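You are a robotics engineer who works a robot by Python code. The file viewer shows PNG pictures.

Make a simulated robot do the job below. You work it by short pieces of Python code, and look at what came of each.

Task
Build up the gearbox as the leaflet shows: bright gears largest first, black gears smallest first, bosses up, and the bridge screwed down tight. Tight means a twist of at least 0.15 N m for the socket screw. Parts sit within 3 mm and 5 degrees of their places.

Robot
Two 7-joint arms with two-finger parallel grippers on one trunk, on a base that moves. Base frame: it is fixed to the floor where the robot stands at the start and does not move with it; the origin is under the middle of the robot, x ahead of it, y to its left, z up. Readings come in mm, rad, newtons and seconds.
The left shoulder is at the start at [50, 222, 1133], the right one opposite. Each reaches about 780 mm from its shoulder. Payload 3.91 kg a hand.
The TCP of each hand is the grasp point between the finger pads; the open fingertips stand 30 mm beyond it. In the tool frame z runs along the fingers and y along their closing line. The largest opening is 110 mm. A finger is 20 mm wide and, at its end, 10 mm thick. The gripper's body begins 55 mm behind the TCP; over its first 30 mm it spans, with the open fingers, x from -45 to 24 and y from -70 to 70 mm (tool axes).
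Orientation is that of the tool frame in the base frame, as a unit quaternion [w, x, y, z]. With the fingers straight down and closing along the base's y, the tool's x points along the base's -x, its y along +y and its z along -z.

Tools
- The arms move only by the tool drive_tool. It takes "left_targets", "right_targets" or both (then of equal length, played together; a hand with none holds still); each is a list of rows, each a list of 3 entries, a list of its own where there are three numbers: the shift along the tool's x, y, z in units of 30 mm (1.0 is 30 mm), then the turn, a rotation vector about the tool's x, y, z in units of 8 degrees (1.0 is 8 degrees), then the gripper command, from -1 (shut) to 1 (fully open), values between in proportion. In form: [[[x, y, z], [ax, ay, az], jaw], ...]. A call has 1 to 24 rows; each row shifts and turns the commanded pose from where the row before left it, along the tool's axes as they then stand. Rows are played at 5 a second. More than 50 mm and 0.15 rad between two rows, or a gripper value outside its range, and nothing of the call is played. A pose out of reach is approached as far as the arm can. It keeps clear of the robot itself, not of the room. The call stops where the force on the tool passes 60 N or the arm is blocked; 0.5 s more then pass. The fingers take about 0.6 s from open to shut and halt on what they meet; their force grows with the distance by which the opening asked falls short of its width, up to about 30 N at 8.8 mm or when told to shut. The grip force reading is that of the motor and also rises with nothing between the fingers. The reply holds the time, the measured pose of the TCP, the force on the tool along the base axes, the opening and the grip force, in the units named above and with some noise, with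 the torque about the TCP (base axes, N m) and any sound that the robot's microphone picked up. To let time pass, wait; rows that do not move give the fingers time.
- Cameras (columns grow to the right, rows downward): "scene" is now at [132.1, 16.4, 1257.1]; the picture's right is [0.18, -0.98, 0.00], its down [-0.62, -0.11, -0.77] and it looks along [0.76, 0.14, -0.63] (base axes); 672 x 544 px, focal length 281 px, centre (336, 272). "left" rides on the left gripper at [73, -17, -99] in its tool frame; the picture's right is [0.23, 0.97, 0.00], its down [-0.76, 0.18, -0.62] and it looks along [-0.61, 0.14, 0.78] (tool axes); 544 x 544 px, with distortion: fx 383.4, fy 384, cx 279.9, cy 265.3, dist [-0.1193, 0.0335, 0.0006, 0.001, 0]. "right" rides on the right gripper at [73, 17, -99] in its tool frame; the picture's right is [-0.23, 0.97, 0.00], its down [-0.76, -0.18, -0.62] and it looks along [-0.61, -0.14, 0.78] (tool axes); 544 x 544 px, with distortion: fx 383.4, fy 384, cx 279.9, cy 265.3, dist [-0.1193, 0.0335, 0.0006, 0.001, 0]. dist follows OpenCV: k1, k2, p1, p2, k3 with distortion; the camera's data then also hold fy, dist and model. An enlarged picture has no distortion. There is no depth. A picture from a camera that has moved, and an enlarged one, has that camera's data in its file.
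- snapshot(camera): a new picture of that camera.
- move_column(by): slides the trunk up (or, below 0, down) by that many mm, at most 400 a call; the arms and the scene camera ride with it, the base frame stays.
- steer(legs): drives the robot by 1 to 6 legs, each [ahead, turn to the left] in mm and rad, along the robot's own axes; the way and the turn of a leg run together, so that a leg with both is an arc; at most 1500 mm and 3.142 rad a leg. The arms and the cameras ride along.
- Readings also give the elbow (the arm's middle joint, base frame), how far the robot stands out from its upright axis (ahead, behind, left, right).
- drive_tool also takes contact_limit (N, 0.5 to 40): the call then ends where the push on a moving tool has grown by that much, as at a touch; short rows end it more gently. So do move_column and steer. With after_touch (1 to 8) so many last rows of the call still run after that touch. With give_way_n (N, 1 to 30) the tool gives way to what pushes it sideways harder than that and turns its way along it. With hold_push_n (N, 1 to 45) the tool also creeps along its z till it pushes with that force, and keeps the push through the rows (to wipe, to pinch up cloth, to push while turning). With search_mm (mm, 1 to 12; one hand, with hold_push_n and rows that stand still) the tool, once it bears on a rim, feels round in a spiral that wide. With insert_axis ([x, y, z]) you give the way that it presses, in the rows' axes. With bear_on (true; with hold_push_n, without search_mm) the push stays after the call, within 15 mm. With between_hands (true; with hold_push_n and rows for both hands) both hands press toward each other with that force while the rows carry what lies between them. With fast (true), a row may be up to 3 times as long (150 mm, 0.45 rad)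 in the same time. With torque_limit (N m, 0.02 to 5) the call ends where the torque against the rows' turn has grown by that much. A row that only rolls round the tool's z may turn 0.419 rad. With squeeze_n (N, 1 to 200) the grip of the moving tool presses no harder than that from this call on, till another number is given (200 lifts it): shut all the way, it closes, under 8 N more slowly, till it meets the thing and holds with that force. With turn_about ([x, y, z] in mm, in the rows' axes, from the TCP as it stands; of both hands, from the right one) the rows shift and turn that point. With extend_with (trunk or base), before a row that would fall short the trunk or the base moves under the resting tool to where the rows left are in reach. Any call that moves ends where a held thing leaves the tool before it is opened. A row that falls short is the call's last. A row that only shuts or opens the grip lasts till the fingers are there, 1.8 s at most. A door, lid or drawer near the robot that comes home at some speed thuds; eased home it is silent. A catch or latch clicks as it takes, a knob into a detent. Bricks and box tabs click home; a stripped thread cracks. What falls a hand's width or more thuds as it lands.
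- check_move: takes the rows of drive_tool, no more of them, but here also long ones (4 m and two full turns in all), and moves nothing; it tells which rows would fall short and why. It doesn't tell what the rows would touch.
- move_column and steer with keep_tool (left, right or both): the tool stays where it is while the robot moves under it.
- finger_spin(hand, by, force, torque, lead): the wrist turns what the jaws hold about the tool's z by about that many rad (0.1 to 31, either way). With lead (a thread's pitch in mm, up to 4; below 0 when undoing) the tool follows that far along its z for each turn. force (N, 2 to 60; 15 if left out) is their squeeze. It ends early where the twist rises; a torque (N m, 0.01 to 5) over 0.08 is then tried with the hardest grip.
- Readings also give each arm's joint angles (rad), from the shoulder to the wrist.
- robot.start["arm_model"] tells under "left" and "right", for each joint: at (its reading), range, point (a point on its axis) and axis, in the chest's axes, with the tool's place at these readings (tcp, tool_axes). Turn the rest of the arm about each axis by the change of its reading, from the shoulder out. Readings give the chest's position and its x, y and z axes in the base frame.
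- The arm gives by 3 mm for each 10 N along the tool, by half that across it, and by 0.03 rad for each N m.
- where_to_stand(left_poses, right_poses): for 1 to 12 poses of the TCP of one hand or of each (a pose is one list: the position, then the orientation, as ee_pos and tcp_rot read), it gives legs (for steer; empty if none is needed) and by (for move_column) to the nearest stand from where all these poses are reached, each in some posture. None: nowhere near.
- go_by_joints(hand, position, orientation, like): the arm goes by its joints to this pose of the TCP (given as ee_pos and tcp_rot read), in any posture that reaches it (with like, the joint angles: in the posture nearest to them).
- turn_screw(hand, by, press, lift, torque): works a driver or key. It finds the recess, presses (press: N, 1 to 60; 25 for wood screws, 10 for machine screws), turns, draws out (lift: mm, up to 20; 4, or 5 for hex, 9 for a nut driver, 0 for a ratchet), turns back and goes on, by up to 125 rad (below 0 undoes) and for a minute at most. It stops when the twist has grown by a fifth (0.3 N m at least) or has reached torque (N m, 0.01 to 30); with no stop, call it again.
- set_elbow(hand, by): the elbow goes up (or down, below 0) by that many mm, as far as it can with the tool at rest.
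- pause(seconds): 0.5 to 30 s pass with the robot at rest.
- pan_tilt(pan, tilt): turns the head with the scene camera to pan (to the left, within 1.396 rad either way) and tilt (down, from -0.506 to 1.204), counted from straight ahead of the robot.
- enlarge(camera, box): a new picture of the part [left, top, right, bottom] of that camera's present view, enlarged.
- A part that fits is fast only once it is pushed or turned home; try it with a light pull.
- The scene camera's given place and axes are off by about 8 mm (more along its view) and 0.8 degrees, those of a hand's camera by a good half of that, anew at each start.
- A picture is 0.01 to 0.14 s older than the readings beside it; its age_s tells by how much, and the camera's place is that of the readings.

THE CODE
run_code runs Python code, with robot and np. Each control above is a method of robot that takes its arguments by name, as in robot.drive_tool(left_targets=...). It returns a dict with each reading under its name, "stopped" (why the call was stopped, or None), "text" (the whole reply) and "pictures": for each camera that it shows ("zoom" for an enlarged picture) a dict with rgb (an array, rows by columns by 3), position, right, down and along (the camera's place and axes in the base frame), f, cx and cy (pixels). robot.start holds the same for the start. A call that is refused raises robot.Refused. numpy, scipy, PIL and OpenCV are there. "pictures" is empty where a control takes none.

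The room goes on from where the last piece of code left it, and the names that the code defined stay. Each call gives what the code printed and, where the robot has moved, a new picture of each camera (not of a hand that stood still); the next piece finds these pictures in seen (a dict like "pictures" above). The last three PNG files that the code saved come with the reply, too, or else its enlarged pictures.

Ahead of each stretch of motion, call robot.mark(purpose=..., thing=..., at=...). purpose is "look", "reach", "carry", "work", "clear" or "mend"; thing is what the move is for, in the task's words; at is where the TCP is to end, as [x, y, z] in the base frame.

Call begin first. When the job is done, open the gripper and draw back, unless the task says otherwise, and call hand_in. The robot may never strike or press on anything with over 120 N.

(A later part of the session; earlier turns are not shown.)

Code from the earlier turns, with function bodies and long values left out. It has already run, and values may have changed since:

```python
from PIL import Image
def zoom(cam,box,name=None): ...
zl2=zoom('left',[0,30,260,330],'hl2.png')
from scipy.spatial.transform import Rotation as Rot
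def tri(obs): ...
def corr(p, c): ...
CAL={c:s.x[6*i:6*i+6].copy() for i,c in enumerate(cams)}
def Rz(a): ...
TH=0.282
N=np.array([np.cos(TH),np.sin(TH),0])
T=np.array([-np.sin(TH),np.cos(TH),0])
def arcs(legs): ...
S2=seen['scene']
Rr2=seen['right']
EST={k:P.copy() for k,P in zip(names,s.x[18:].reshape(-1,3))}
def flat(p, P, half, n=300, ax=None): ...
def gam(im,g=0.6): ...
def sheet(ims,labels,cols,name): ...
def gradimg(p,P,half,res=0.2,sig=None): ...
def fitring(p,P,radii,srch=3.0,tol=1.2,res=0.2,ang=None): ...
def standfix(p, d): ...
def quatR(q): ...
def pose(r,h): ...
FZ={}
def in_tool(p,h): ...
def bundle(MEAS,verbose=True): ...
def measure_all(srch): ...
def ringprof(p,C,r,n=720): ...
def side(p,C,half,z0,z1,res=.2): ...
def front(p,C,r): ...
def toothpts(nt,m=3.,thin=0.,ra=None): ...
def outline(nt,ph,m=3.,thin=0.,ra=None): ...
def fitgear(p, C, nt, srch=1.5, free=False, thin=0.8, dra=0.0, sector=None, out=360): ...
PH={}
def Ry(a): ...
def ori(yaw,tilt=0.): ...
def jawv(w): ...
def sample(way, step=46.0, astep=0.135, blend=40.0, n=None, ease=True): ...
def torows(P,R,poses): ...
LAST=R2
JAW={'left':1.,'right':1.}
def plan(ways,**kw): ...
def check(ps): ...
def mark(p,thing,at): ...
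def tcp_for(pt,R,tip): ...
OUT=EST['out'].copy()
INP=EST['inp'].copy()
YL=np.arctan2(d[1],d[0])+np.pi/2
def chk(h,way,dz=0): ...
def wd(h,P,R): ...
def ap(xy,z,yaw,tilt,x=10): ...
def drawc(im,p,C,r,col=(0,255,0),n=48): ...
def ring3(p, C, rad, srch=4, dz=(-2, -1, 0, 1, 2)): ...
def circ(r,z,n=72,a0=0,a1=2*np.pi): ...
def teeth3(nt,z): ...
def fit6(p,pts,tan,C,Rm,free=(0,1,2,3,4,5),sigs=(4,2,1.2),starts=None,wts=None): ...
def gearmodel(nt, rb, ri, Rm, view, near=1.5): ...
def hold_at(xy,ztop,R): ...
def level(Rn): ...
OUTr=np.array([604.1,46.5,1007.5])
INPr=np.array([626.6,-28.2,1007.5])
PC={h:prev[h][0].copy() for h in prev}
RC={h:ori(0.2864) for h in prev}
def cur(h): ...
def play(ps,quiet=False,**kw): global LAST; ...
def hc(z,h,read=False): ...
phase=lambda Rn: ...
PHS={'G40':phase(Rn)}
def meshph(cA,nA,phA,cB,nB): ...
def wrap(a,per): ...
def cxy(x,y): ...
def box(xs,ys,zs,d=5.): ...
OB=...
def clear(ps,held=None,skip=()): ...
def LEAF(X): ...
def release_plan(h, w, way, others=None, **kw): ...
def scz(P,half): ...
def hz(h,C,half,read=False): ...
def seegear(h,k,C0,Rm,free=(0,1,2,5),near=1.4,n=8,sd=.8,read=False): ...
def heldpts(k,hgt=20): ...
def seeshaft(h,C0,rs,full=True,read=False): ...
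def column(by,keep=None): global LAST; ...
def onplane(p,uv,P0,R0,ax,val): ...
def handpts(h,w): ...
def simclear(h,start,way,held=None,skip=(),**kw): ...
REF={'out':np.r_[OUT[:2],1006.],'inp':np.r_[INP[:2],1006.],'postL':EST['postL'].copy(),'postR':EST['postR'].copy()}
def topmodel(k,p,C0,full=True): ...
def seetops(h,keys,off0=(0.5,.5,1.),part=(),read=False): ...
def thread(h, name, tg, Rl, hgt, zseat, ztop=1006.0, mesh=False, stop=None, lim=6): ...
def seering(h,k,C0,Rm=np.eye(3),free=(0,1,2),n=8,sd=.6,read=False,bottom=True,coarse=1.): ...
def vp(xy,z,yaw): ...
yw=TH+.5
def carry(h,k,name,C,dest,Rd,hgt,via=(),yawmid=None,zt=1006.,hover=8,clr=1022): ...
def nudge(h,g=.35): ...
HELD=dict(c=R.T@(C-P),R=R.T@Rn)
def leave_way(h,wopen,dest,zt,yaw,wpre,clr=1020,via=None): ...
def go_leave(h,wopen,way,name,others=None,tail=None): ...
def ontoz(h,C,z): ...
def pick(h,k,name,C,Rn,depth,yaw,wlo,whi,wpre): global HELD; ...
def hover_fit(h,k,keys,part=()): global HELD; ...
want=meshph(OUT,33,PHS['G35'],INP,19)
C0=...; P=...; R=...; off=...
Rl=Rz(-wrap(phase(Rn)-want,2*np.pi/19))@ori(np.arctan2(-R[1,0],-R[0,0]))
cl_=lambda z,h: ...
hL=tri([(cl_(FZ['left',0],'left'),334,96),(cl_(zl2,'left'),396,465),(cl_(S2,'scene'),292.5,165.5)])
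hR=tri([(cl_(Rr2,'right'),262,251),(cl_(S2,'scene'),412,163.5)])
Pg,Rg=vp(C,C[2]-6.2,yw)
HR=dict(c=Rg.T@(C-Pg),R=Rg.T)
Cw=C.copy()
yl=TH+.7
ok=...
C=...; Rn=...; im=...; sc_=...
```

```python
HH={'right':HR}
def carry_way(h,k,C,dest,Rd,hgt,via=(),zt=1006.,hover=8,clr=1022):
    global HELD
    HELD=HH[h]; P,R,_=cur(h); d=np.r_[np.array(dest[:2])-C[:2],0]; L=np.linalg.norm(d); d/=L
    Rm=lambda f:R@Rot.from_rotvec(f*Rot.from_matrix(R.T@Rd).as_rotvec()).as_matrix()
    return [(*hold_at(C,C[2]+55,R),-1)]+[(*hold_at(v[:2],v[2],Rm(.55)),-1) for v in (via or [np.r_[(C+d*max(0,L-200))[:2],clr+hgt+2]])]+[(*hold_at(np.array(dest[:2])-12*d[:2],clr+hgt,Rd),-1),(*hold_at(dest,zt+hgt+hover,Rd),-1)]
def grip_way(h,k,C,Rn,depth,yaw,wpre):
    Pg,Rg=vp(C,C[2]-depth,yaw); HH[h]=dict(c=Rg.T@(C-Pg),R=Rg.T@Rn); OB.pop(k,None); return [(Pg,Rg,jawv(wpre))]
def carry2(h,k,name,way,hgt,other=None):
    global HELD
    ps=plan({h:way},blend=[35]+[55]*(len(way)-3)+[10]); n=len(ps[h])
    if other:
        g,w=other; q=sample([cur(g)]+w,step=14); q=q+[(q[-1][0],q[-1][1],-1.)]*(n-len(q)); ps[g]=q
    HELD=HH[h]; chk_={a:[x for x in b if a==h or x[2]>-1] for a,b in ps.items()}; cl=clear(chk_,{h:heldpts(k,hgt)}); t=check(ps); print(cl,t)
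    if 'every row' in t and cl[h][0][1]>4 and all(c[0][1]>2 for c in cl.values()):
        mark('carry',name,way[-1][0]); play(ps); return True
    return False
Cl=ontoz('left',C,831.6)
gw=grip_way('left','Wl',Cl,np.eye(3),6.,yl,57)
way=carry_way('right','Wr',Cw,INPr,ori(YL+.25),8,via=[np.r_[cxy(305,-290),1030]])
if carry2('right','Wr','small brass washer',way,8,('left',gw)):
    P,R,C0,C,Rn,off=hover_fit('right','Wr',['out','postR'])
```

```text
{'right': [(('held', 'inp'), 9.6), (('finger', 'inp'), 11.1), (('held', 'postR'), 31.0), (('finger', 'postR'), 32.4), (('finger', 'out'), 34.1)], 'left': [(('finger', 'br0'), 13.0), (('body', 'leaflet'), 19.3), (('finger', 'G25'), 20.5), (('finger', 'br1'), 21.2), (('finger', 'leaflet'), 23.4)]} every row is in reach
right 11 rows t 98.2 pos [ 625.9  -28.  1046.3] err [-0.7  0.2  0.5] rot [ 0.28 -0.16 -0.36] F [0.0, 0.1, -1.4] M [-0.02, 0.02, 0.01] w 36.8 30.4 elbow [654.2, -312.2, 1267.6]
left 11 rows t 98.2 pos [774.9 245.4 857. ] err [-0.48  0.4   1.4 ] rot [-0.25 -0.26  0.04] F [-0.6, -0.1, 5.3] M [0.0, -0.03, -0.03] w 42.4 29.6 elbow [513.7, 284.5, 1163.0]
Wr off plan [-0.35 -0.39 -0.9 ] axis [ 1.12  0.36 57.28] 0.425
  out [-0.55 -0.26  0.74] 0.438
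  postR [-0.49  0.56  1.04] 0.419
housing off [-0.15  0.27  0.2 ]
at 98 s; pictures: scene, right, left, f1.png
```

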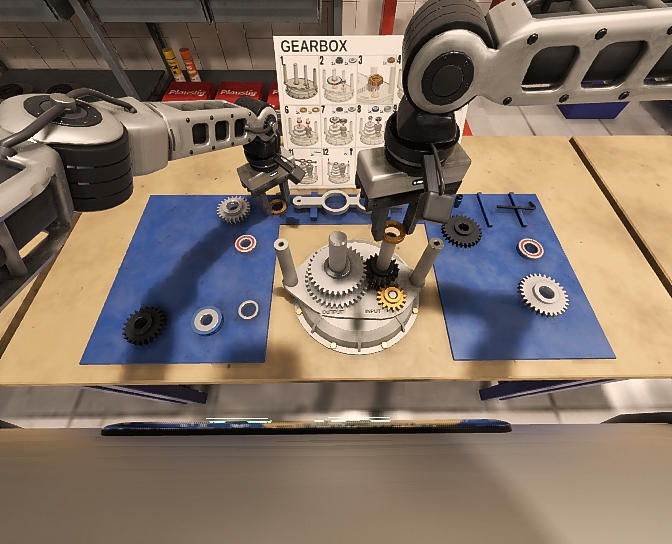

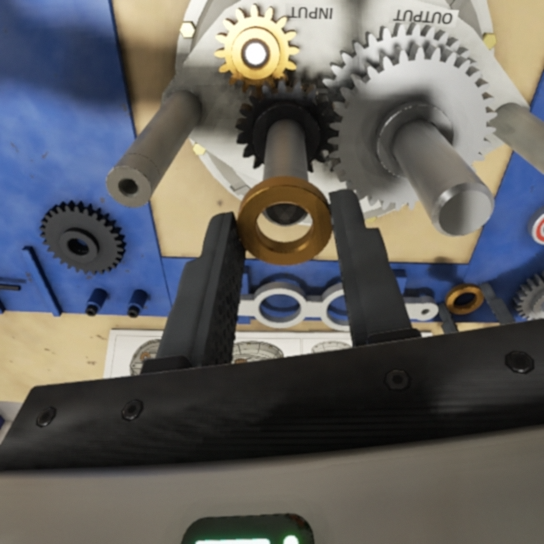

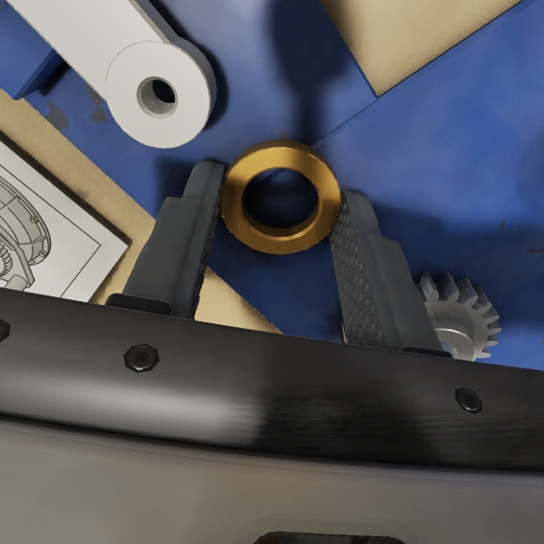

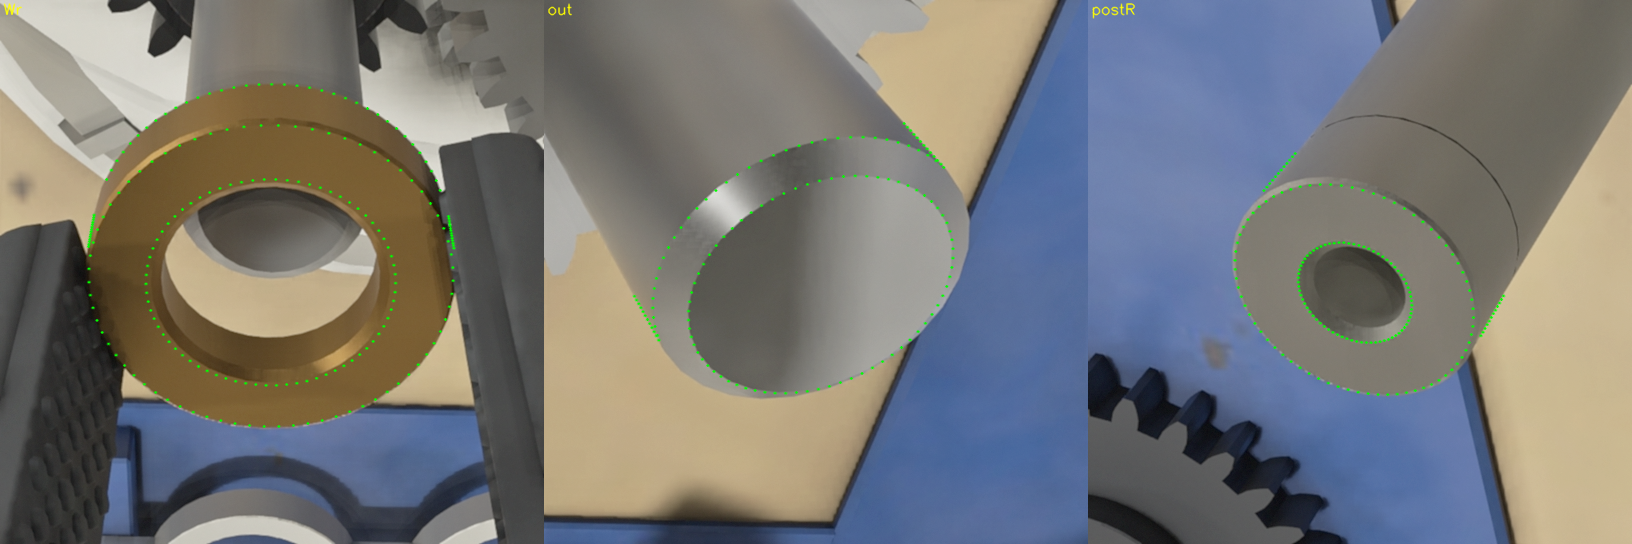

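```python
HELD['c']=R.T@((C+C0)/2-P); flatR=lambda R:ori(np.arctan2(-R[1,0],-R[0,0]))
ok=thread('right','small brass washer',(REF['inp']+off)[:2],flatR(R),8,934.5+off[2],1006+off[2]); print(ok)
if ok:
    OB['Wr']=(*INP[:2],19,935)
    lw=leave_way('right',50,EST['G30'],837+40,TH,64)
    j0=JAW['right']; JAW['right']=jawv(50); pr_=plan({'right':lw},blend=[12,60,30])['right']; JAW['right']=j0; pr_=[(PC['right'].copy(),RC['right'].copy(),jawv(50))]+pr_
    way=carry_way('left','Wl',Cl,OUTr,ori(YL+.1),8,via=[np.r_[cxy(490,90),1030]])
    pl_=plan({'left':way},blend=[35,55,10],n=len(pr_))['left']; print(len(pr_),len(pl_))
    ps={'right':pr_,'left':pl_}
    print([round(float(np.linalg.norm(a[0]-b[0]))) for a,b in zip(pr_,pl_)]); print(clear({'left':pl_},{'left':heldpts('Wl',8)}),simclear('right',(PC['right'],RC['right'],jawv(50)),lw,blend=[12,60,30])[1],check(ps))
```

```text
right 3 rows t 99.4 pos [ 626.3  -27.7 1028.8] err [ 0.55  0.41 -0.65] rot [ 0.36 -0.02 -0.13] F [-1.4, -0.1, -0.2] M [0.0, 0.09, -0.05] w 36.8 30.0 elbow [656.3, -313.5, 1258.9]
right 4 rows t 100.6 pos [626.  -28.5 962.7] err [ 0.25 -0.39  0.25] rot [ 0.58  0.04 -0.13] F [-2.9, 0.5, 0.3] M [0.02, 0.07, -0.04] w 36.8 30.1 elbow [655.2, -307.4, 1221.3]
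right 2 rows t 101.8 pos [625.7 -27.6 958.4] err [-0.05  0.51  2.45] rot [ 0.25 -0.05 -0.01] F [-1.9, -0.8, 0.4] M [-0.05, 0.03, 0.0] w 36.8 29.6 elbow [656.8, -308.4, 1222.5]
STOPPED stopped in row 2 (right hand): the force on the tool changed by as much as was asked; the commanded pose now lies on the row's line, as far along as the tool got
["stopped in row 2 (right hand): the force on the tool changed by as much as was asked; the commanded pose now lies on the row's line, as far along as the tool got"]
top at 934.2 seat 934.6999178256857
True
13 13
[323, 320, 312, 309, 324, 347, 369, 389, 405, 422, 441, 439, 437]
{'left': [(('held', 'out'), 9.3), (('finger', 'out'), 11.1), (('finger', 'br0'), 13.1), (('held', 'br0'), 20.0), (('body', 'leaflet'), 20.1)]} [(('finger', 'inp'), 5.3), (('finger', 'Wr'), 5.6), (('finger', 'K20b'), 8.2), (('body', 'inp'), 11.3), (('body', 'out'), 11.8)] every row is in reach
at 102 s; pictures: scene, right
```

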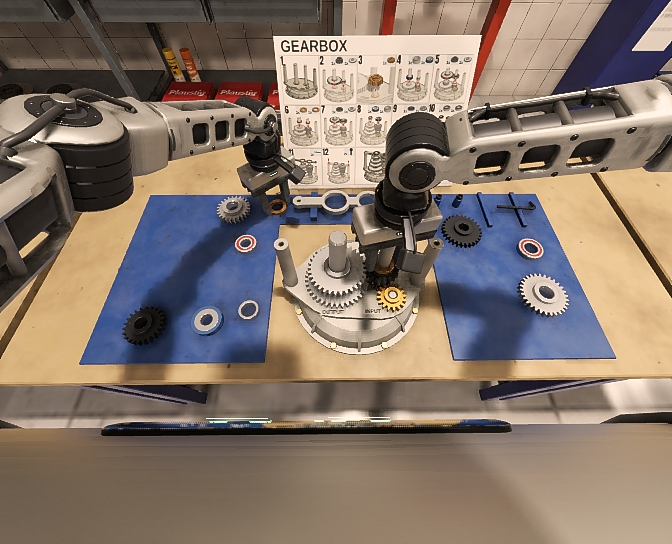

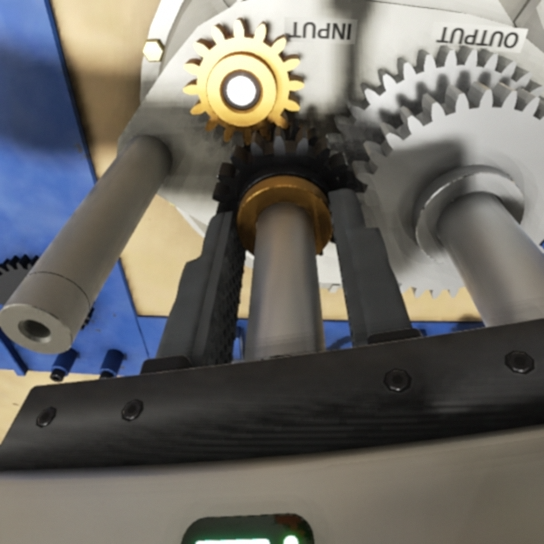

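```python
def swap(hl,wopen,lw,hcarry,k,name,way,hgt):
    # hl lets go and leaves by lw; the other hand carries k by way
    global HELD
    j0=JAW[hl]; JAW[hl]=jawv(wopen); n=None
    for _ in range(3):
        a=plan({hl:lw},blend=[12,60,30][:len(lw)-1] if len(lw)<5 else [12]+[50]*(len(lw)-2),n=n)[hl]; b=plan({hcarry:way},blend=[35]+[55]*(len(way)-3)+[10],n=n or len(a))[hcarry]; n=max(len(a),len(b))
    HELD=HH[hcarry]; cl=clear({hl:a,hcarry:b},{hcarry:heldpts(k,hgt)}); JAW[hl]=j0
    ps={hl:[(PC[hl].copy(),RC[hl].copy(),jawv(wopen))]+a,hcarry:[cur(hcarry)]+b}
    dm=min(float(np.linalg.norm(x[0]-y[0])) for x,y in zip(a,b)); t=check(ps); print(cl,round(dm),t)
    if 'every row' in t and dm>220 and cl[hcarry][0][1]>4 and cl[hl][0][1]>1.5:
        mark('carry',name,way[-1][0]); play(ps); nudge(hl); return True
    return False
if swap('right',50,lw,'left','Wl','large brass washer',way,8):
    P,R,C0,C,Rn,off=hover_fit('left','Wl',['inp','postL'])
```

```text
{'right': [(('finger', 'inp'), 5.3), (('finger', 'Wr'), 5.6), (('finger', 'K20b'), 8.2), (('body', 'inp'), 11.3), (('body', 'out'), 11.8)], 'left': [(('held', 'out'), 9.3), (('finger', 'out'), 11.1), (('finger', 'br0'), 13.2), (('held', 'br0'), 19.9), (('body', 'leaflet'), 20.1)]} 329 every row is in reach
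right 13 rows t 105.0 pos [ 709.1 -352.8  905.7] err [ 1.31  1.88 -1.3 ] rot [ 0.19  0.26 -0.29] F [0.3, -0.5, 1.0] M [0.01, 0.03, 0.01] w 63.9 0.1 elbow [501.5, -507.5, 1222.8]
left 13 rows t 105.0 pos [ 603.6   45.1 1045.8] err [-0.5 -1.4 -0.2] rot [ 0.02 -0.11  0.34] F [0.2, -0.3, 0.1] M [0.0, -0.01, 0.01] w 42.3 29.5 elbow [503.9, 304.9, 1314.0]
Wl off plan [-0.23 -0.19 -1.42] axis [ 0.69 -0.27 57.29] 0.397
  inp [-0.84  1.04  0.62] 0.46
  postL [-0.06  0.08  1.94] 0.388
housing off [-0.22  1.04  0.47]
at 105 s; pictures: scene, right, left, f1.png
```

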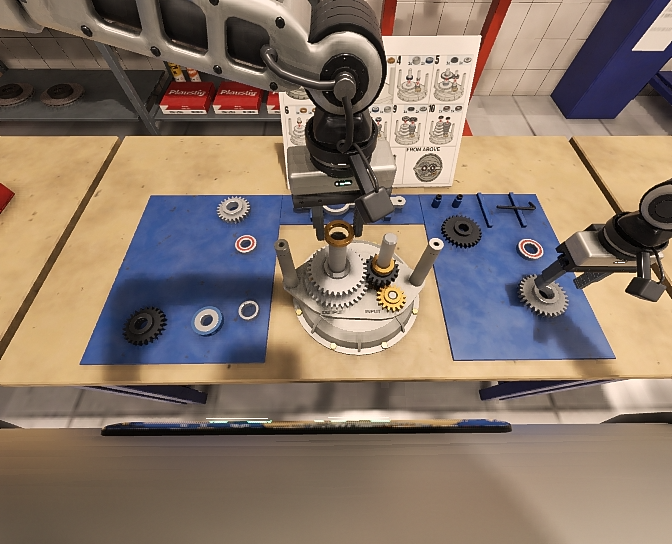

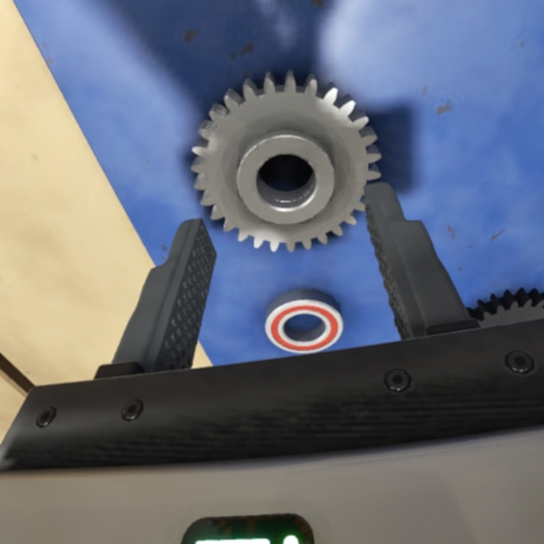

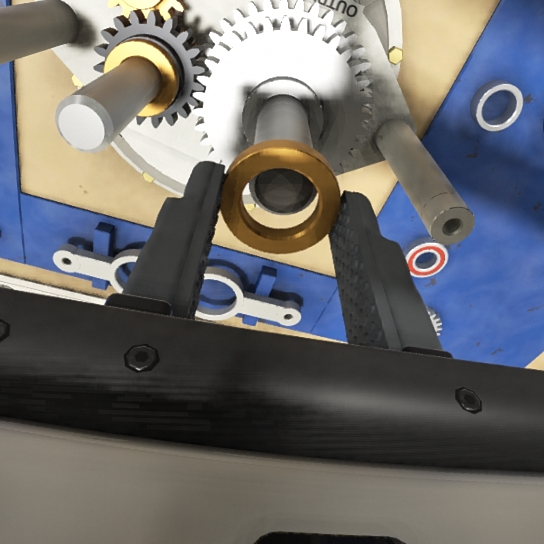

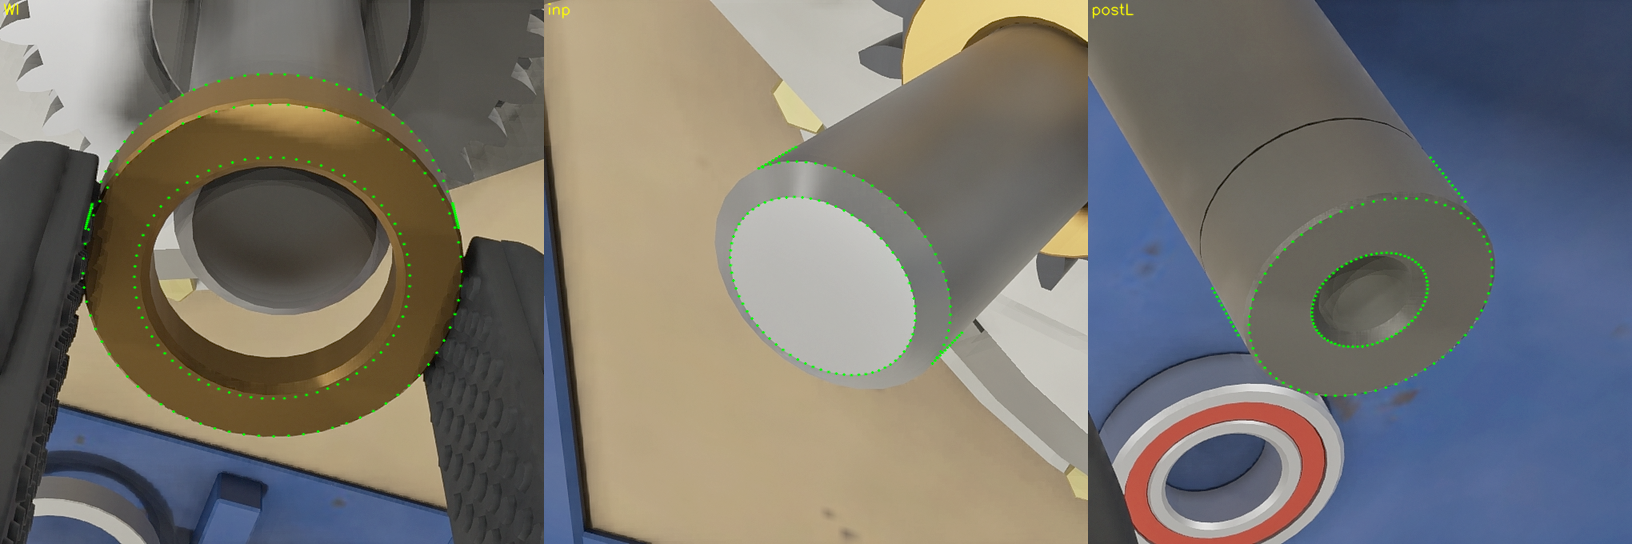

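```python
HELD['c']=R.T@((C+C0)/2-P)
ok=thread('left','large brass washer',(REF['out']+off)[:2],flatR(R),8,934.5+off[2],1006+off[2]); print(ok)
if ok:
    OB['Wl']=(*OUT[:2],22,935)
    C,Rn,sc_,im=seegear('right','G30',EST['G30']+[0,1,1],Rz(PH['G30']),near=3.1,n=4); print('G30',C,C-EST['G30'],np.degrees(phase(Rn)),sc_)
    C30=ontoz('right',C,(C[2]+843.8)/2); gw=grip_way('right','G30',C30,Rn,6.,TH,60)
    yplace=YL+.1; ph30=phase(ori(yplace)@HH['right']['R'])
    want=meshph(OUT,29,ph30,INP,23); dy=wrap(PH['K25']-want,2*np.pi/23); print(np.degrees(dy))
    ok=go_leave('left',56,leave_way('left',56,EST['K25'],837+40,YL+dy,58,via=cxy(335,150)),'third pair of gears',others={'right':gw},tail={'right':(*gw[0][:2],-1.)})
    if ok:
        C,Rn,sc_,im2=seegear('left','K25',EST['K25']+[0,0,.5],Rz(PH['K25']),near=3.1,n=4); print('K25',C,C-EST['K25'],np.degrees(phase(Rn)),sc_)
        sheet([im,im2],['G30','K25'],2,'f1.png')
```

```text
left 3 rows t 106.0 pos [ 603.6   47.9 1029.1] err [ 0.51  0.6  -1.07] rot [-0.11 -0.02  0.22] F [-0.2, -0.5, -0.9] M [-0.04, 0.05, 0.02] w 42.3 29.6 elbow [505.9, 307.1, 1305.5]
left 4 rows t 107.2 pos [602.7  47.7 964.1] err [-0.39  0.4   0.93] rot [-0.09 -0.13  0.22] F [0.8, -1.4, -0.4] M [-0.05, -0.03, -0.03] w 42.1 28.9 elbow [514.6, 298.2, 1272.5]
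left 2 rows t 108.4 pos [602.9  47.6 959.7] err [-0.19  0.3   3.03] rot [ 0.02 -0.11  0.22] F [0.3, -0.4, 0.6] M [-0.03, 0.0, 0.0] w 42.1 28.8 elbow [515.7, 293.1, 1269.8]
STOPPED stopped in row 2 (left hand): the force on the tool changed by as much as was asked; the commanded pose now lies on the row's line, as far along as the tool got
["stopped in row 2 (left hand): the force on the tool changed by as much as was asked; the commanded pose now lies on the row's line, as far along as the tool got"]
top at 935.0 seat 934.9656061496269
True
G30 [ 706.69 -354.16  843.45] [-1.1   0.52  0.84] 7.292552606201568 0.47341424238940016
5.656719655585145
{'left': [(('finger', 'out'), 4.8), (('finger', 'Wl'), 4.9), (('finger', 'G35b'), 8.8), (('body', 'out'), 12.4), (('finger', 'G35'), 15.4)], 'right': [(('finger', 'BL'), 77.0), (('body', 'BL'), 97.6), (('finger', 'K30'), 126.1), (('body', 'K30'), 135.0), (('cam', 'BL'), 188.4)]} every row is in reach
left 15 rows t 112.8 pos [431.  371.8 905.7] err [ 0.89  0.21 -1.3 ] rot [-0.13  0.09  0.16] F [-0.5, -0.1, 0.0] M [0.0, 0.03, -0.03] w 57.0 0.0 elbow [199.7, 481.3, 1232.8]
right 15 rows t 112.8 pos [ 706.6 -353.8  868.2] err [-0.01  0.37  0.58] rot [ 0.19  0.26 -0.17] F [0.3, 0.5, 1.0] M [-0.16, -0.09, -0.01] w 45.6 30.4 elbow [510.2, -499.3, 1214.4]
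K25 [430.91 372.23 844.21] [0.8  0.65 1.58] 10.460828010488695 0.4276041786859192
at 113 s; pictures: scene, right, left, f1.png
```

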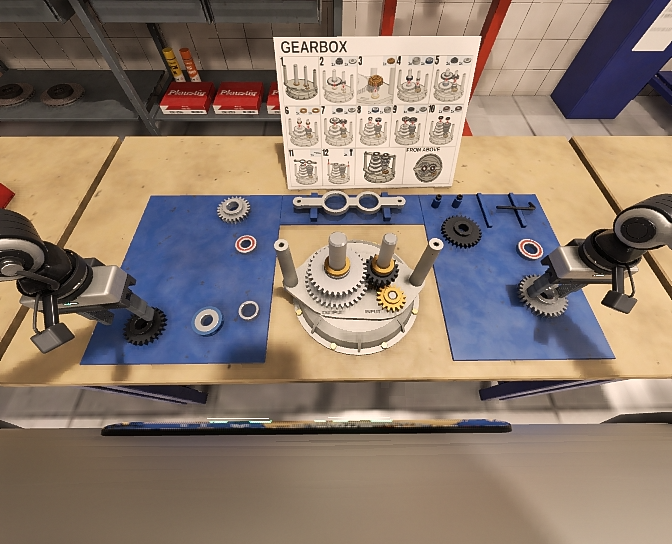

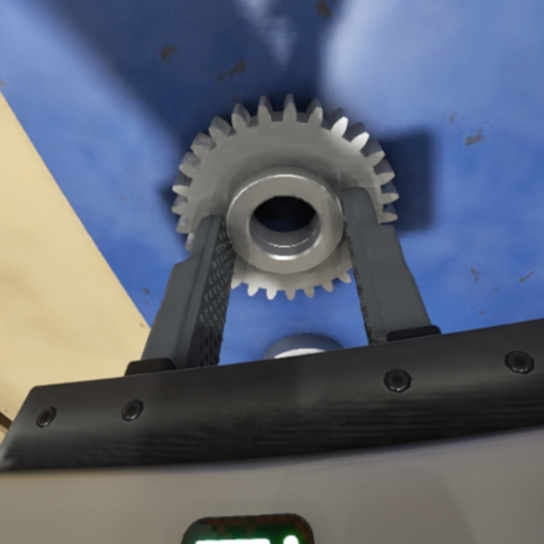

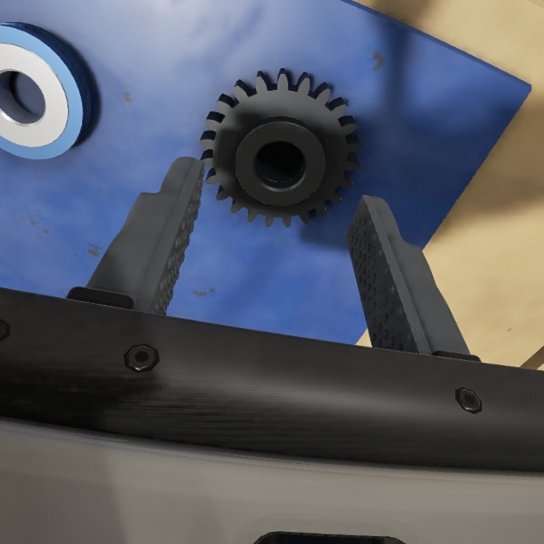

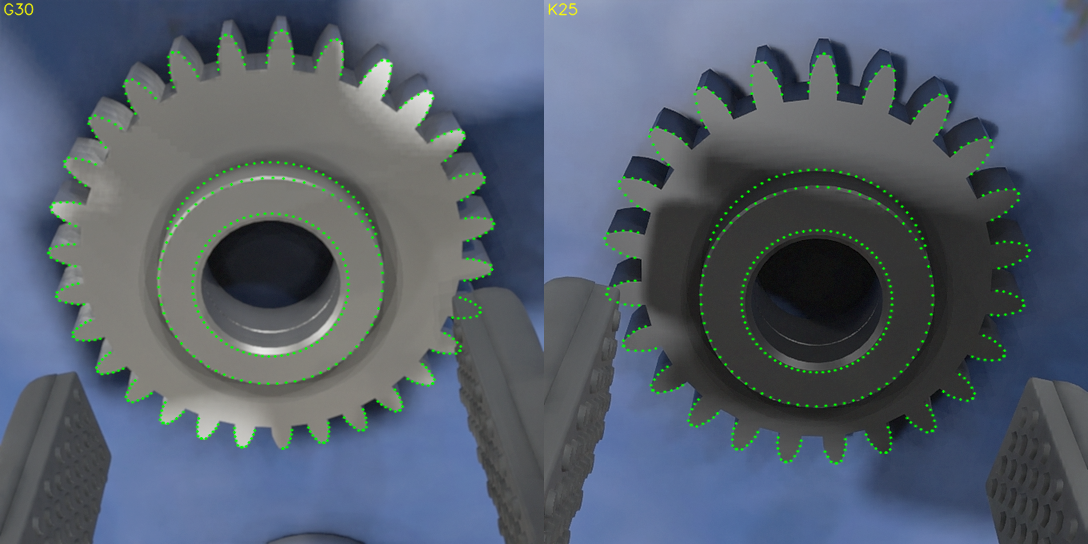

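```python
C25=ontoz('left',C,844.); dy=wrap(phase(Rn)-want,2*np.pi/23); gw=grip_way('left','K25',C25,Rn,5.8,YL+dy,54)
way=carry_way('right','G30',C30,OUTr,ori(yplace),20,via=[np.r_[cxy(345,-260),1044]])
if carry2('right','G30','third bright gear',way,20,('left',gw)):
    P,R,C0,C,Rn,off=hover_fit('right','G30',['inp','postL'])
```

```text
{'right': [(('held', 'inp'), 13.5), (('held', 'out'), 14.3), (('finger', 'out'), 22.3), (('finger', 'inp'), 28.3), (('held', 'postR'), 30.2)], 'left': [(('finger', 'Us'), 48.3), (('body', 'Us'), 91.0), (('finger', 'SL'), 131.0), (('cam', 'Us'), 138.3), (('body', 'SL'), 145.0)]} every row is in reach
right 13 rows t 116.0 pos [ 605.5   45.5 1059.8] err [ 1.4 -1.   1.8] rot [ 0.13 -0.09 -0.36] F [-0.6, -0.3, -5.5] M [0.0, 0.0, 0.02] w 45.6 30.0 elbow [665.4, -235.6, 1258.6]
left 13 rows t 116.0 pos [432.2 371.6 869.4] err [ 1.21 -0.69  1.2 ] rot [ 0.18 -0.32 -0.01] F [-2.9, 1.1, 10.3] M [0.05, 0.1, 0.03] w 39.6 30.1 elbow [219.6, 483.2, 1224.2]
G30 off plan [-0.45 -0.5  -0.98] axis [-0.47  0.05 57.29] 0.479
  inp [-1.3   0.45  1.65] 0.478
  postL [-0.9  -0.75  2.16] 0.459
housing off [-0.57  0.04  0.77]
at 116 s; pictures: scene, right, left, f1.png
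```

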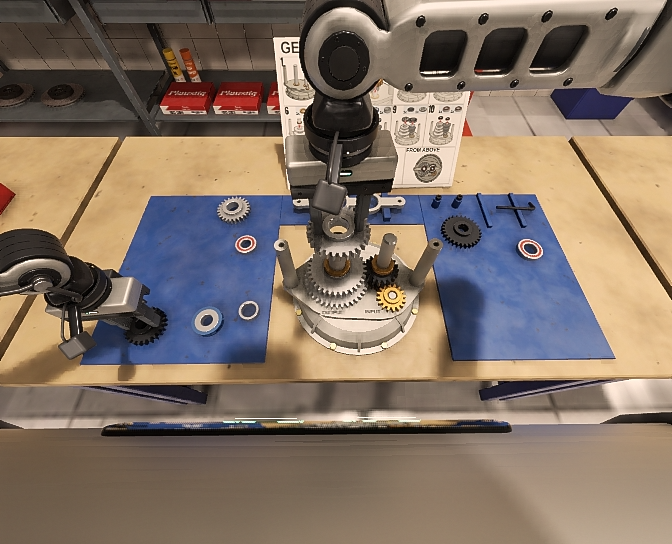

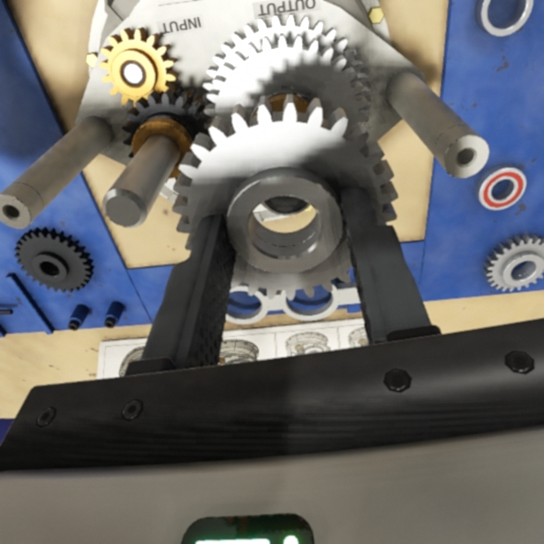

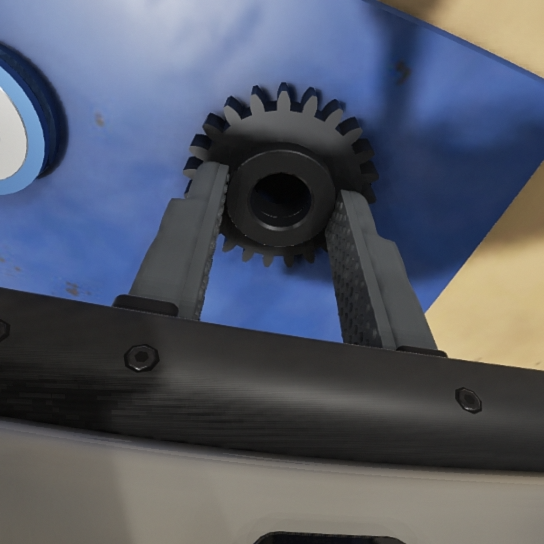

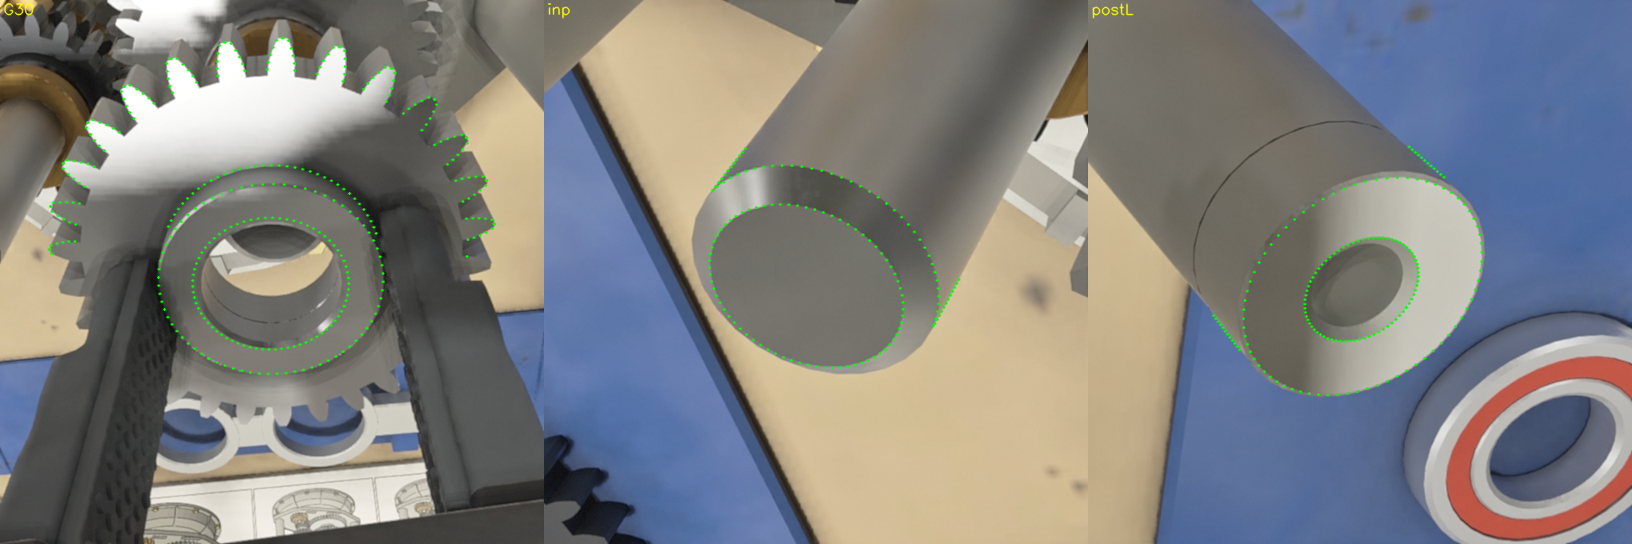

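```python
HELD['c']=R.T@((C+C0)/2-P); HELD['R']=R.T@Rn; Rl=flatR(R)
ok=thread('right','third bright gear',(REF['out']+off)[:2],Rl,20,954.5+off[2],1006+off[2]); print(ok)
if ok:
    PHS['G30']=phase(Rl@HELD['R']); OB['G30']=(*OUT[:2],46.5,947.5); OB['G30b']=(*OUT[:2],23,955)
    want=meshph(OUT,29,PHS['G30'],INP,23); yp=YL-wrap(phase(ori(YL)@HH['left']['R'])-want,2*np.pi/23); print(np.degrees(yp-YL))
    lw=leave_way('right',58,EST['K30'],837+42,TH,58)
    way=carry_way('left','K25',C25,INPr,ori(yp),20,via=[np.r_[cxy(310,230),1044]])
    if swap('right',58,lw,'left','K25','third black gear',way,20):
        P,R,C0,C,Rn,off=hover_fit('left','K25',['out','postR'])
        Cg,ph,_,vis,sc_=fitgear(hz('left',np.r_[OUT[:2]+off[:2],947],56),np.r_[OUT[:2]+off[:2],947+off[2]],29,srch=1.5,sector=(np.pi+TH,1.6),out=544); print('G30',Cg,np.degrees(ph),np.degrees(PHS['G30']%(2*np.pi/29)),sc_); Image.fromarray(vis).save('f2.png')
        print('phase err',np.degrees(wrap(phase(Rn)-want,2*np.pi/23)))
```

```text
right 3 rows t 117.0 pos [ 602.9   46.9 1043.2] err [0.05 0.45 0.94] rot [ 0.13 -0.09 -0.24] F [0.8, 0.6, -4.7] M [0.03, -0.02, 0.01] w 45.6 30.1 elbow [664.8, -235.2, 1250.3]
right 4 rows t 118.2 pos [603.4  47.8 983.9] err [0.55 1.35 0.64] rot [ 0.11  0.02 -0.12] F [0.5, 0.6, -5.1] M [0.01, 0.0, -0.01] w 45.6 30.3 elbow [663.3, -229.7, 1223.8]
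right 2 rows t 119.0 pos [602.8  47.2 978.5] err [-0.05  0.75  1.74] rot [ 0.22  0.04 -0.24] F [0.2, 0.5, -2.0] M [0.05, 0.09, -0.02] w 45.6 30.0 elbow [664.7, -236.4, 1216.6]
top at 952.3 seat 955.2748909526416
False
at 119 s; pictures: scene, right
```

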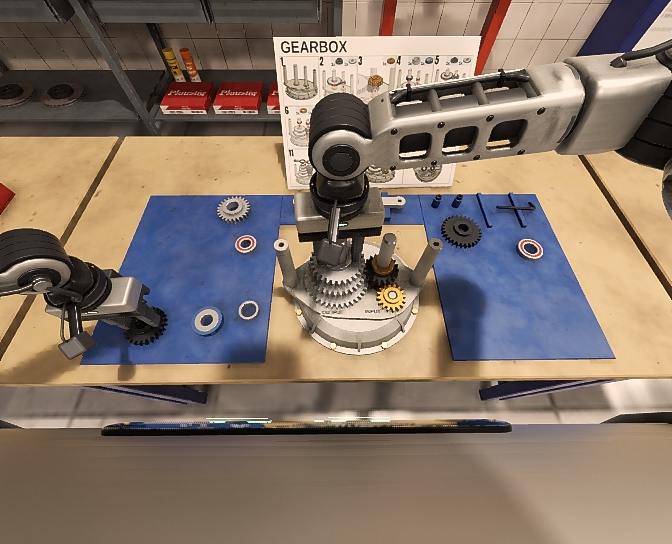

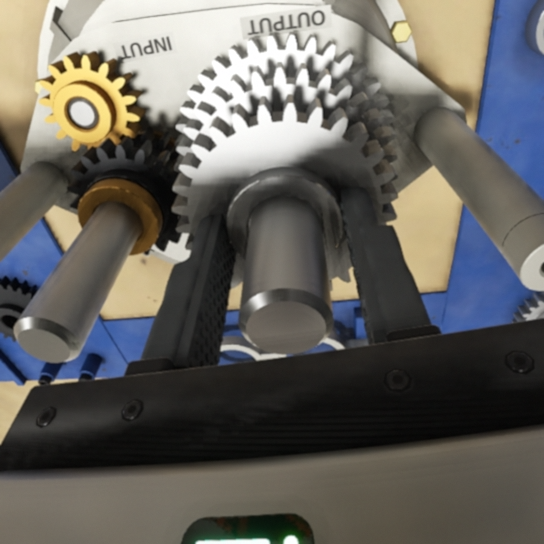

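```python
PHS['G30']=phase(Rl@HELD['R']); OB['G30']=(*OUT[:2],46.5,946.5); OB['G30b']=(*OUT[:2],23,954)
want=meshph(OUT,29,PHS['G30'],INP,23); yp=YL-wrap(phase(ori(YL)@HH['left']['R'])-want,2*np.pi/23); print(np.degrees(yp-YL))
lw=leave_way('right',58,EST['K30'],837+42,TH,58)
way=carry_way('left','K25',C25,INPr,ori(yp),20,via=[np.r_[cxy(310,230),1044]])
def swap(hl,wopen,lw,hcarry,k,name,way,hgt):
    global HELD
    j0=JAW[hl]; JAW[hl]=jawv(wopen); n=None
    for _ in range(3):
        a=plan({hl:lw},blend=[12,60,30][:len(lw)-1] if len(lw)<5 else [12]+[50]*(len(lw)-2),n=n)[hl]; b=plan({hcarry:way},blend=[35]+[55]*(len(way)-3)+[10],n=n or len(a))[hcarry]; n=max(len(a),len(b))
    HELD=HH[hcarry]; cl=clear({hl:a,hcarry:b},{hcarry:heldpts(k,hgt)}); JAW[hl]=j0
    ps={hl:[(PC[hl].copy(),RC[hl].copy(),jawv(wopen))]+a,hcarry:[cur(hcarry)]+b}
    dm=min(float(np.linalg.norm(x[0]-y[0])) for x,y in zip(a,b)); t=check(ps); print(cl,round(dm),t)
    if 'every row' in t and dm>220 and cl[hcarry][0][1]>4 and cl[hl][0][1]>1.5:
        mark('carry',name,way[-1][0]); play(ps); nudge(hl); return True
    return False
if swap('right',58,lw,'left','K25','third black gear',way,20):
    P,R,C0,C,Rn,off=hover_fit('left','K25',['out','postR'])
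    Cg,ph,_,vis,sc_=fitgear(hz('left',np.r_[OUT[:2]+off[:2],947],56),np.r_[OUT[:2]+off[:2],947+off[2]],29,srch=1.5,sector=(np.pi+TH,1.6),out=544); print('G30',Cg,np.degrees(ph),np.degrees(PHS['G30']%(2*np.pi/29)),sc_); Image.fromarray(vis).save('f2.png')
    print('phase err',np.degrees(wrap(phase(Rn)-want,2*np.pi/23)))
```

```text
0.27646326120668346
{'right': [(('finger', 'G30'), 4.5), (('finger', 'G30b'), 5.6), (('finger', 'out'), 8.6), (('finger', 'inp'), 12.5), (('finger', 'Wl'), 17.3)], 'left': [(('held', 'out'), 13.9), (('held', 'inp'), 13.9), (('finger', 'inp'), 22.5), (('finger', 'out'), 28.5), (('held', 'postL'), 31.7)]} 296 every row is in reach
right 15 rows t 122.7 pos [ 828.1 -186.   908.8] err [ 1.27  0.82 -0.2 ] rot [-0.11 -0.02 -0.17] F [-0.1, -0.2, -0.2] M [0.01, 0.01, 0.0] w 57.8 0.1 elbow [629.1, -373.0, 1190.0]
left 15 rows t 122.7 pos [ 626.9  -27.8 1058.1] err [ 0.3  0.4 -0.1] rot [-0.08 -0.24  0.08] F [-0.4, 0.3, -4.0] M [-0.02, -0.04, 0.03] w 39.6 29.7 elbow [531.3, 239.7, 1281.8]
K25 off plan [-0.82 -0.31 -2.99] axis [-1.04 -0.65 57.28] 0.449
  out [-0.25  0.92  1.12] 0.465
  postR [-1.05  1.74  2.22] 0.577
housing off [-0.19  1.36  0.6 ]
G30 [603.07  46.58 947.6 ] 1.0646720424084197 1.0116349249408094 0.3877675054944861
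phase err -0.3357382731913237
at 123 s; pictures: scene, right, left, f1.png, f2.png
```

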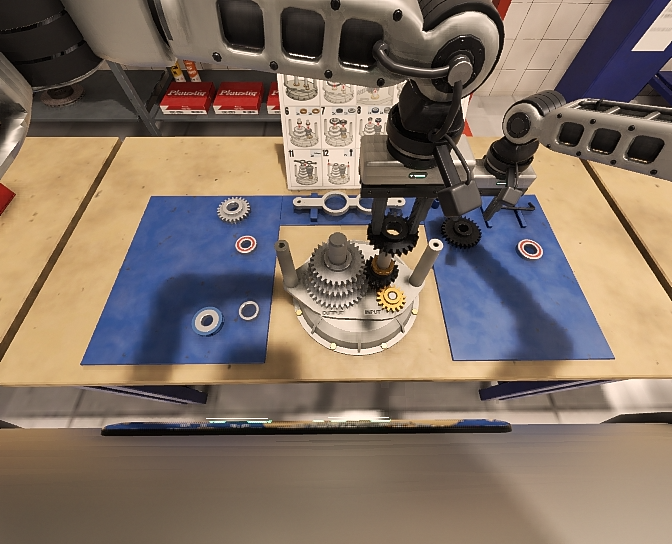

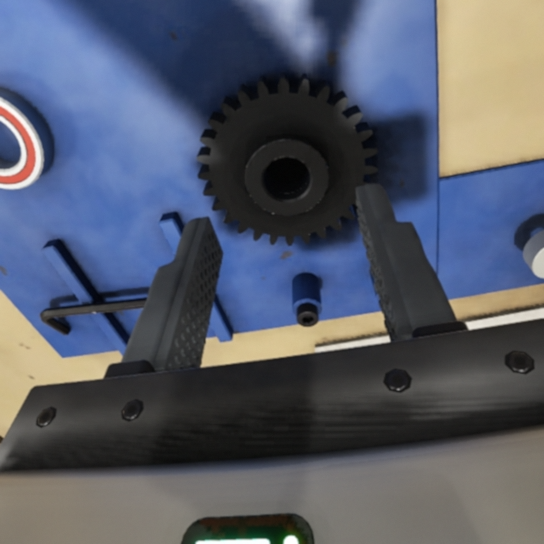

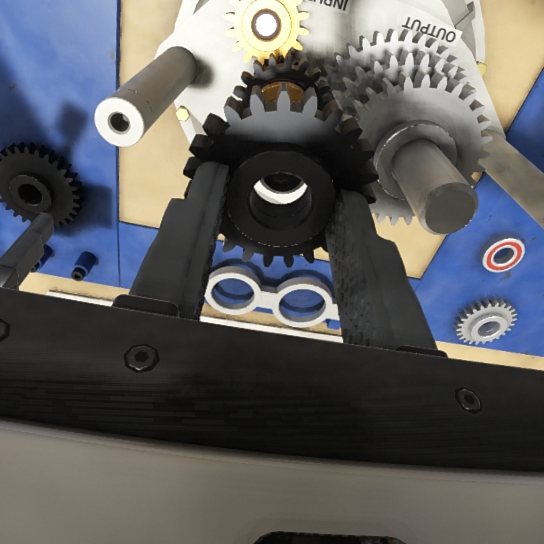

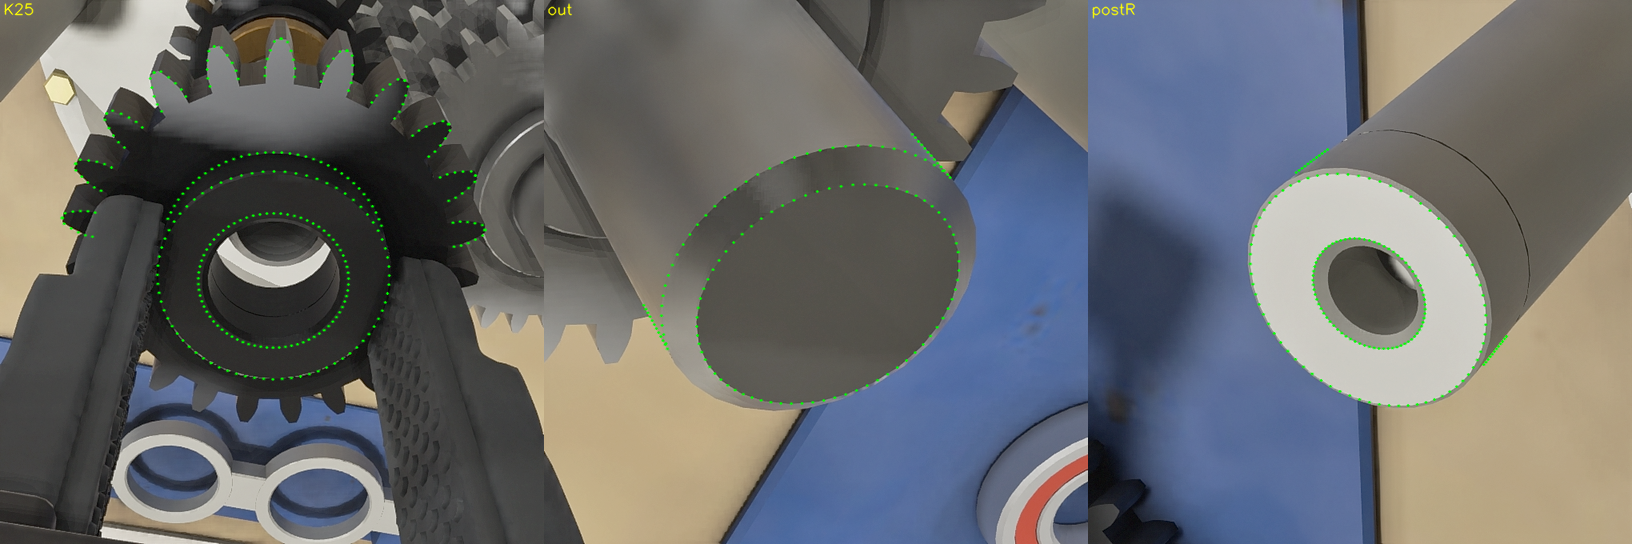

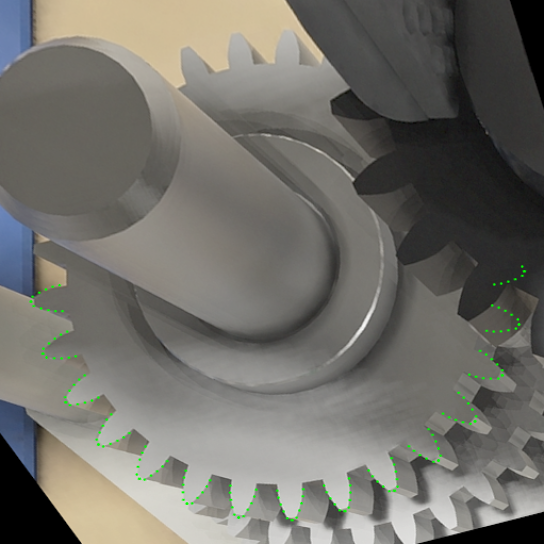

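```python
HELD['c']=R.T@(C*.8+C0*.2-P); want=meshph(OUT,29,np.radians(1.05),INP,23)
Rl=Rz(-wrap(phase(Rn)-want,2*np.pi/23))@flatR(R)
ok=thread('left','third black gear',(REF['inp']+off)[:2],Rl,20,954.3+off[2],1006+off[2],mesh=True); print(ok)
```

```text
left 3 rows t 123.8 pos [ 624.9  -26.8 1043.8] err [-1.29  0.17 -0.4 ] rot [-0.42 -0.3  -0.35] F [1.4, -2.1, -3.9] M [-0.09, -0.04, 0.01] w 39.6 30.5 elbow [532.2, 244.2, 1274.6]
left 4 rows t 124.9 pos [626.5 -27.9 997.6] err [ 0.31 -0.93  0.1 ] rot [-0.42 -0.3  -0.35] F [0.7, -2.3, -3.0] M [-0.07, 0.02, 0.01] w 39.6 30.0 elbow [532.0, 243.5, 1250.0]
left 5 rows t 126.8 pos [625.5 -27.5 981.8] err [-0.69 -0.53  3.3 ] rot [-0.19 -0.26 -0.35] F [-0.5, -0.8, -3.6] M [-0.02, -0.01, 0.0] w 39.6 30.5 elbow [535.1, 238.3, 1242.8]
STOPPED stopped in row 5 (left hand): the force on the tool changed by as much as was asked; the commanded pose now lies on the row's line, as far along as the tool got
["stopped in row 5 (left hand): the force on the tool changed by as much as was asked; the commanded pose now lies on the row's line, as far along as the tool got"]
top at 955.2 seat 954.9029148877606
True
at 127 s; pictures: scene, left
```

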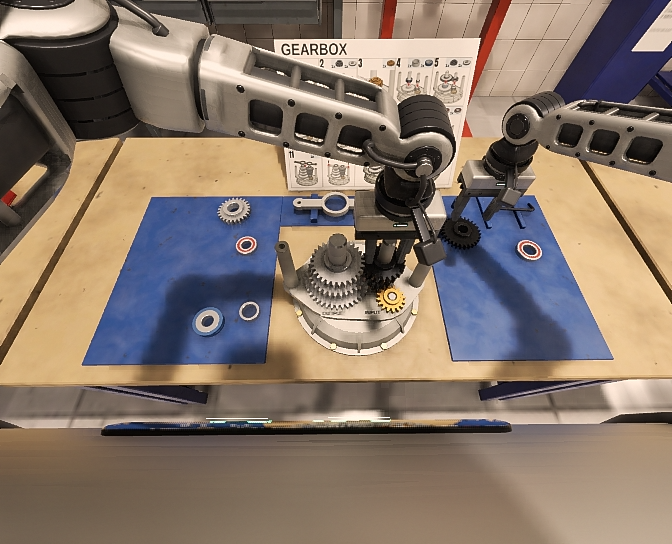

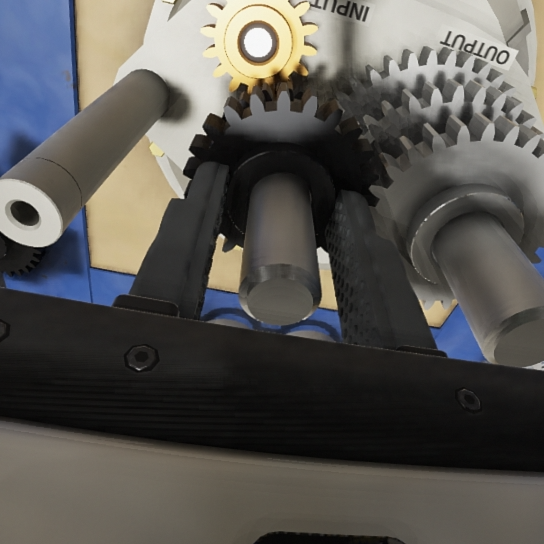

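```python
OB['K25']=(*INP[:2],37.5,947); OB['K25b']=(*INP[:2],20,954.5)
ysl=TH-.55
print(simclear('left',(*vp(EST['SL'],868,ysl),jawv(56)),[(*vp(EST['SL'],826,ysl),jawv(52))],skip=['SL'])[1])
if go_leave('left',52,leave_way('left',52,EST['SL'],827+42,ysl,56,via=cxy(322,135)),'large sleeve'):
    C,Rn,sc_,im=seering('left','SL',EST['SL']+[0,.5,.5],bottom=False); print('SL',C,C-EST['SL'],sc_); Image.fromarray(im).save('f1.png')
```

```text
[(('finger', 'Us'), 21.5), (('body', 'postL'), 34.7), (('finger', 'housing'), 42.1), (('body', 'housing'), 46.9), (('finger', 'postL'), 59.7)]
{'left': [(('finger', 'K25b'), 5.1), (('finger', 'inp'), 6.7), (('finger', 'K25'), 9.7), (('finger', 'out'), 9.8), (('finger', 'G30'), 10.2)]} every row is in reach
left 13 rows t 130.8 pos [512.2 196.2 897.6] err [ 0.47  0.46 -1.4 ] rot [ 0.11 -0.02 -0.16] F [0.0, -0.2, 0.0] M [-0.02, -0.02, -0.01] w 55.6 0.0 elbow [403.4, 434.5, 1207.6]
SL [511.56 196.3  836.78] [-0.17  0.56  0.28] 0.4274365753037567
at 131 s; pictures: scene, left, f1.png
```

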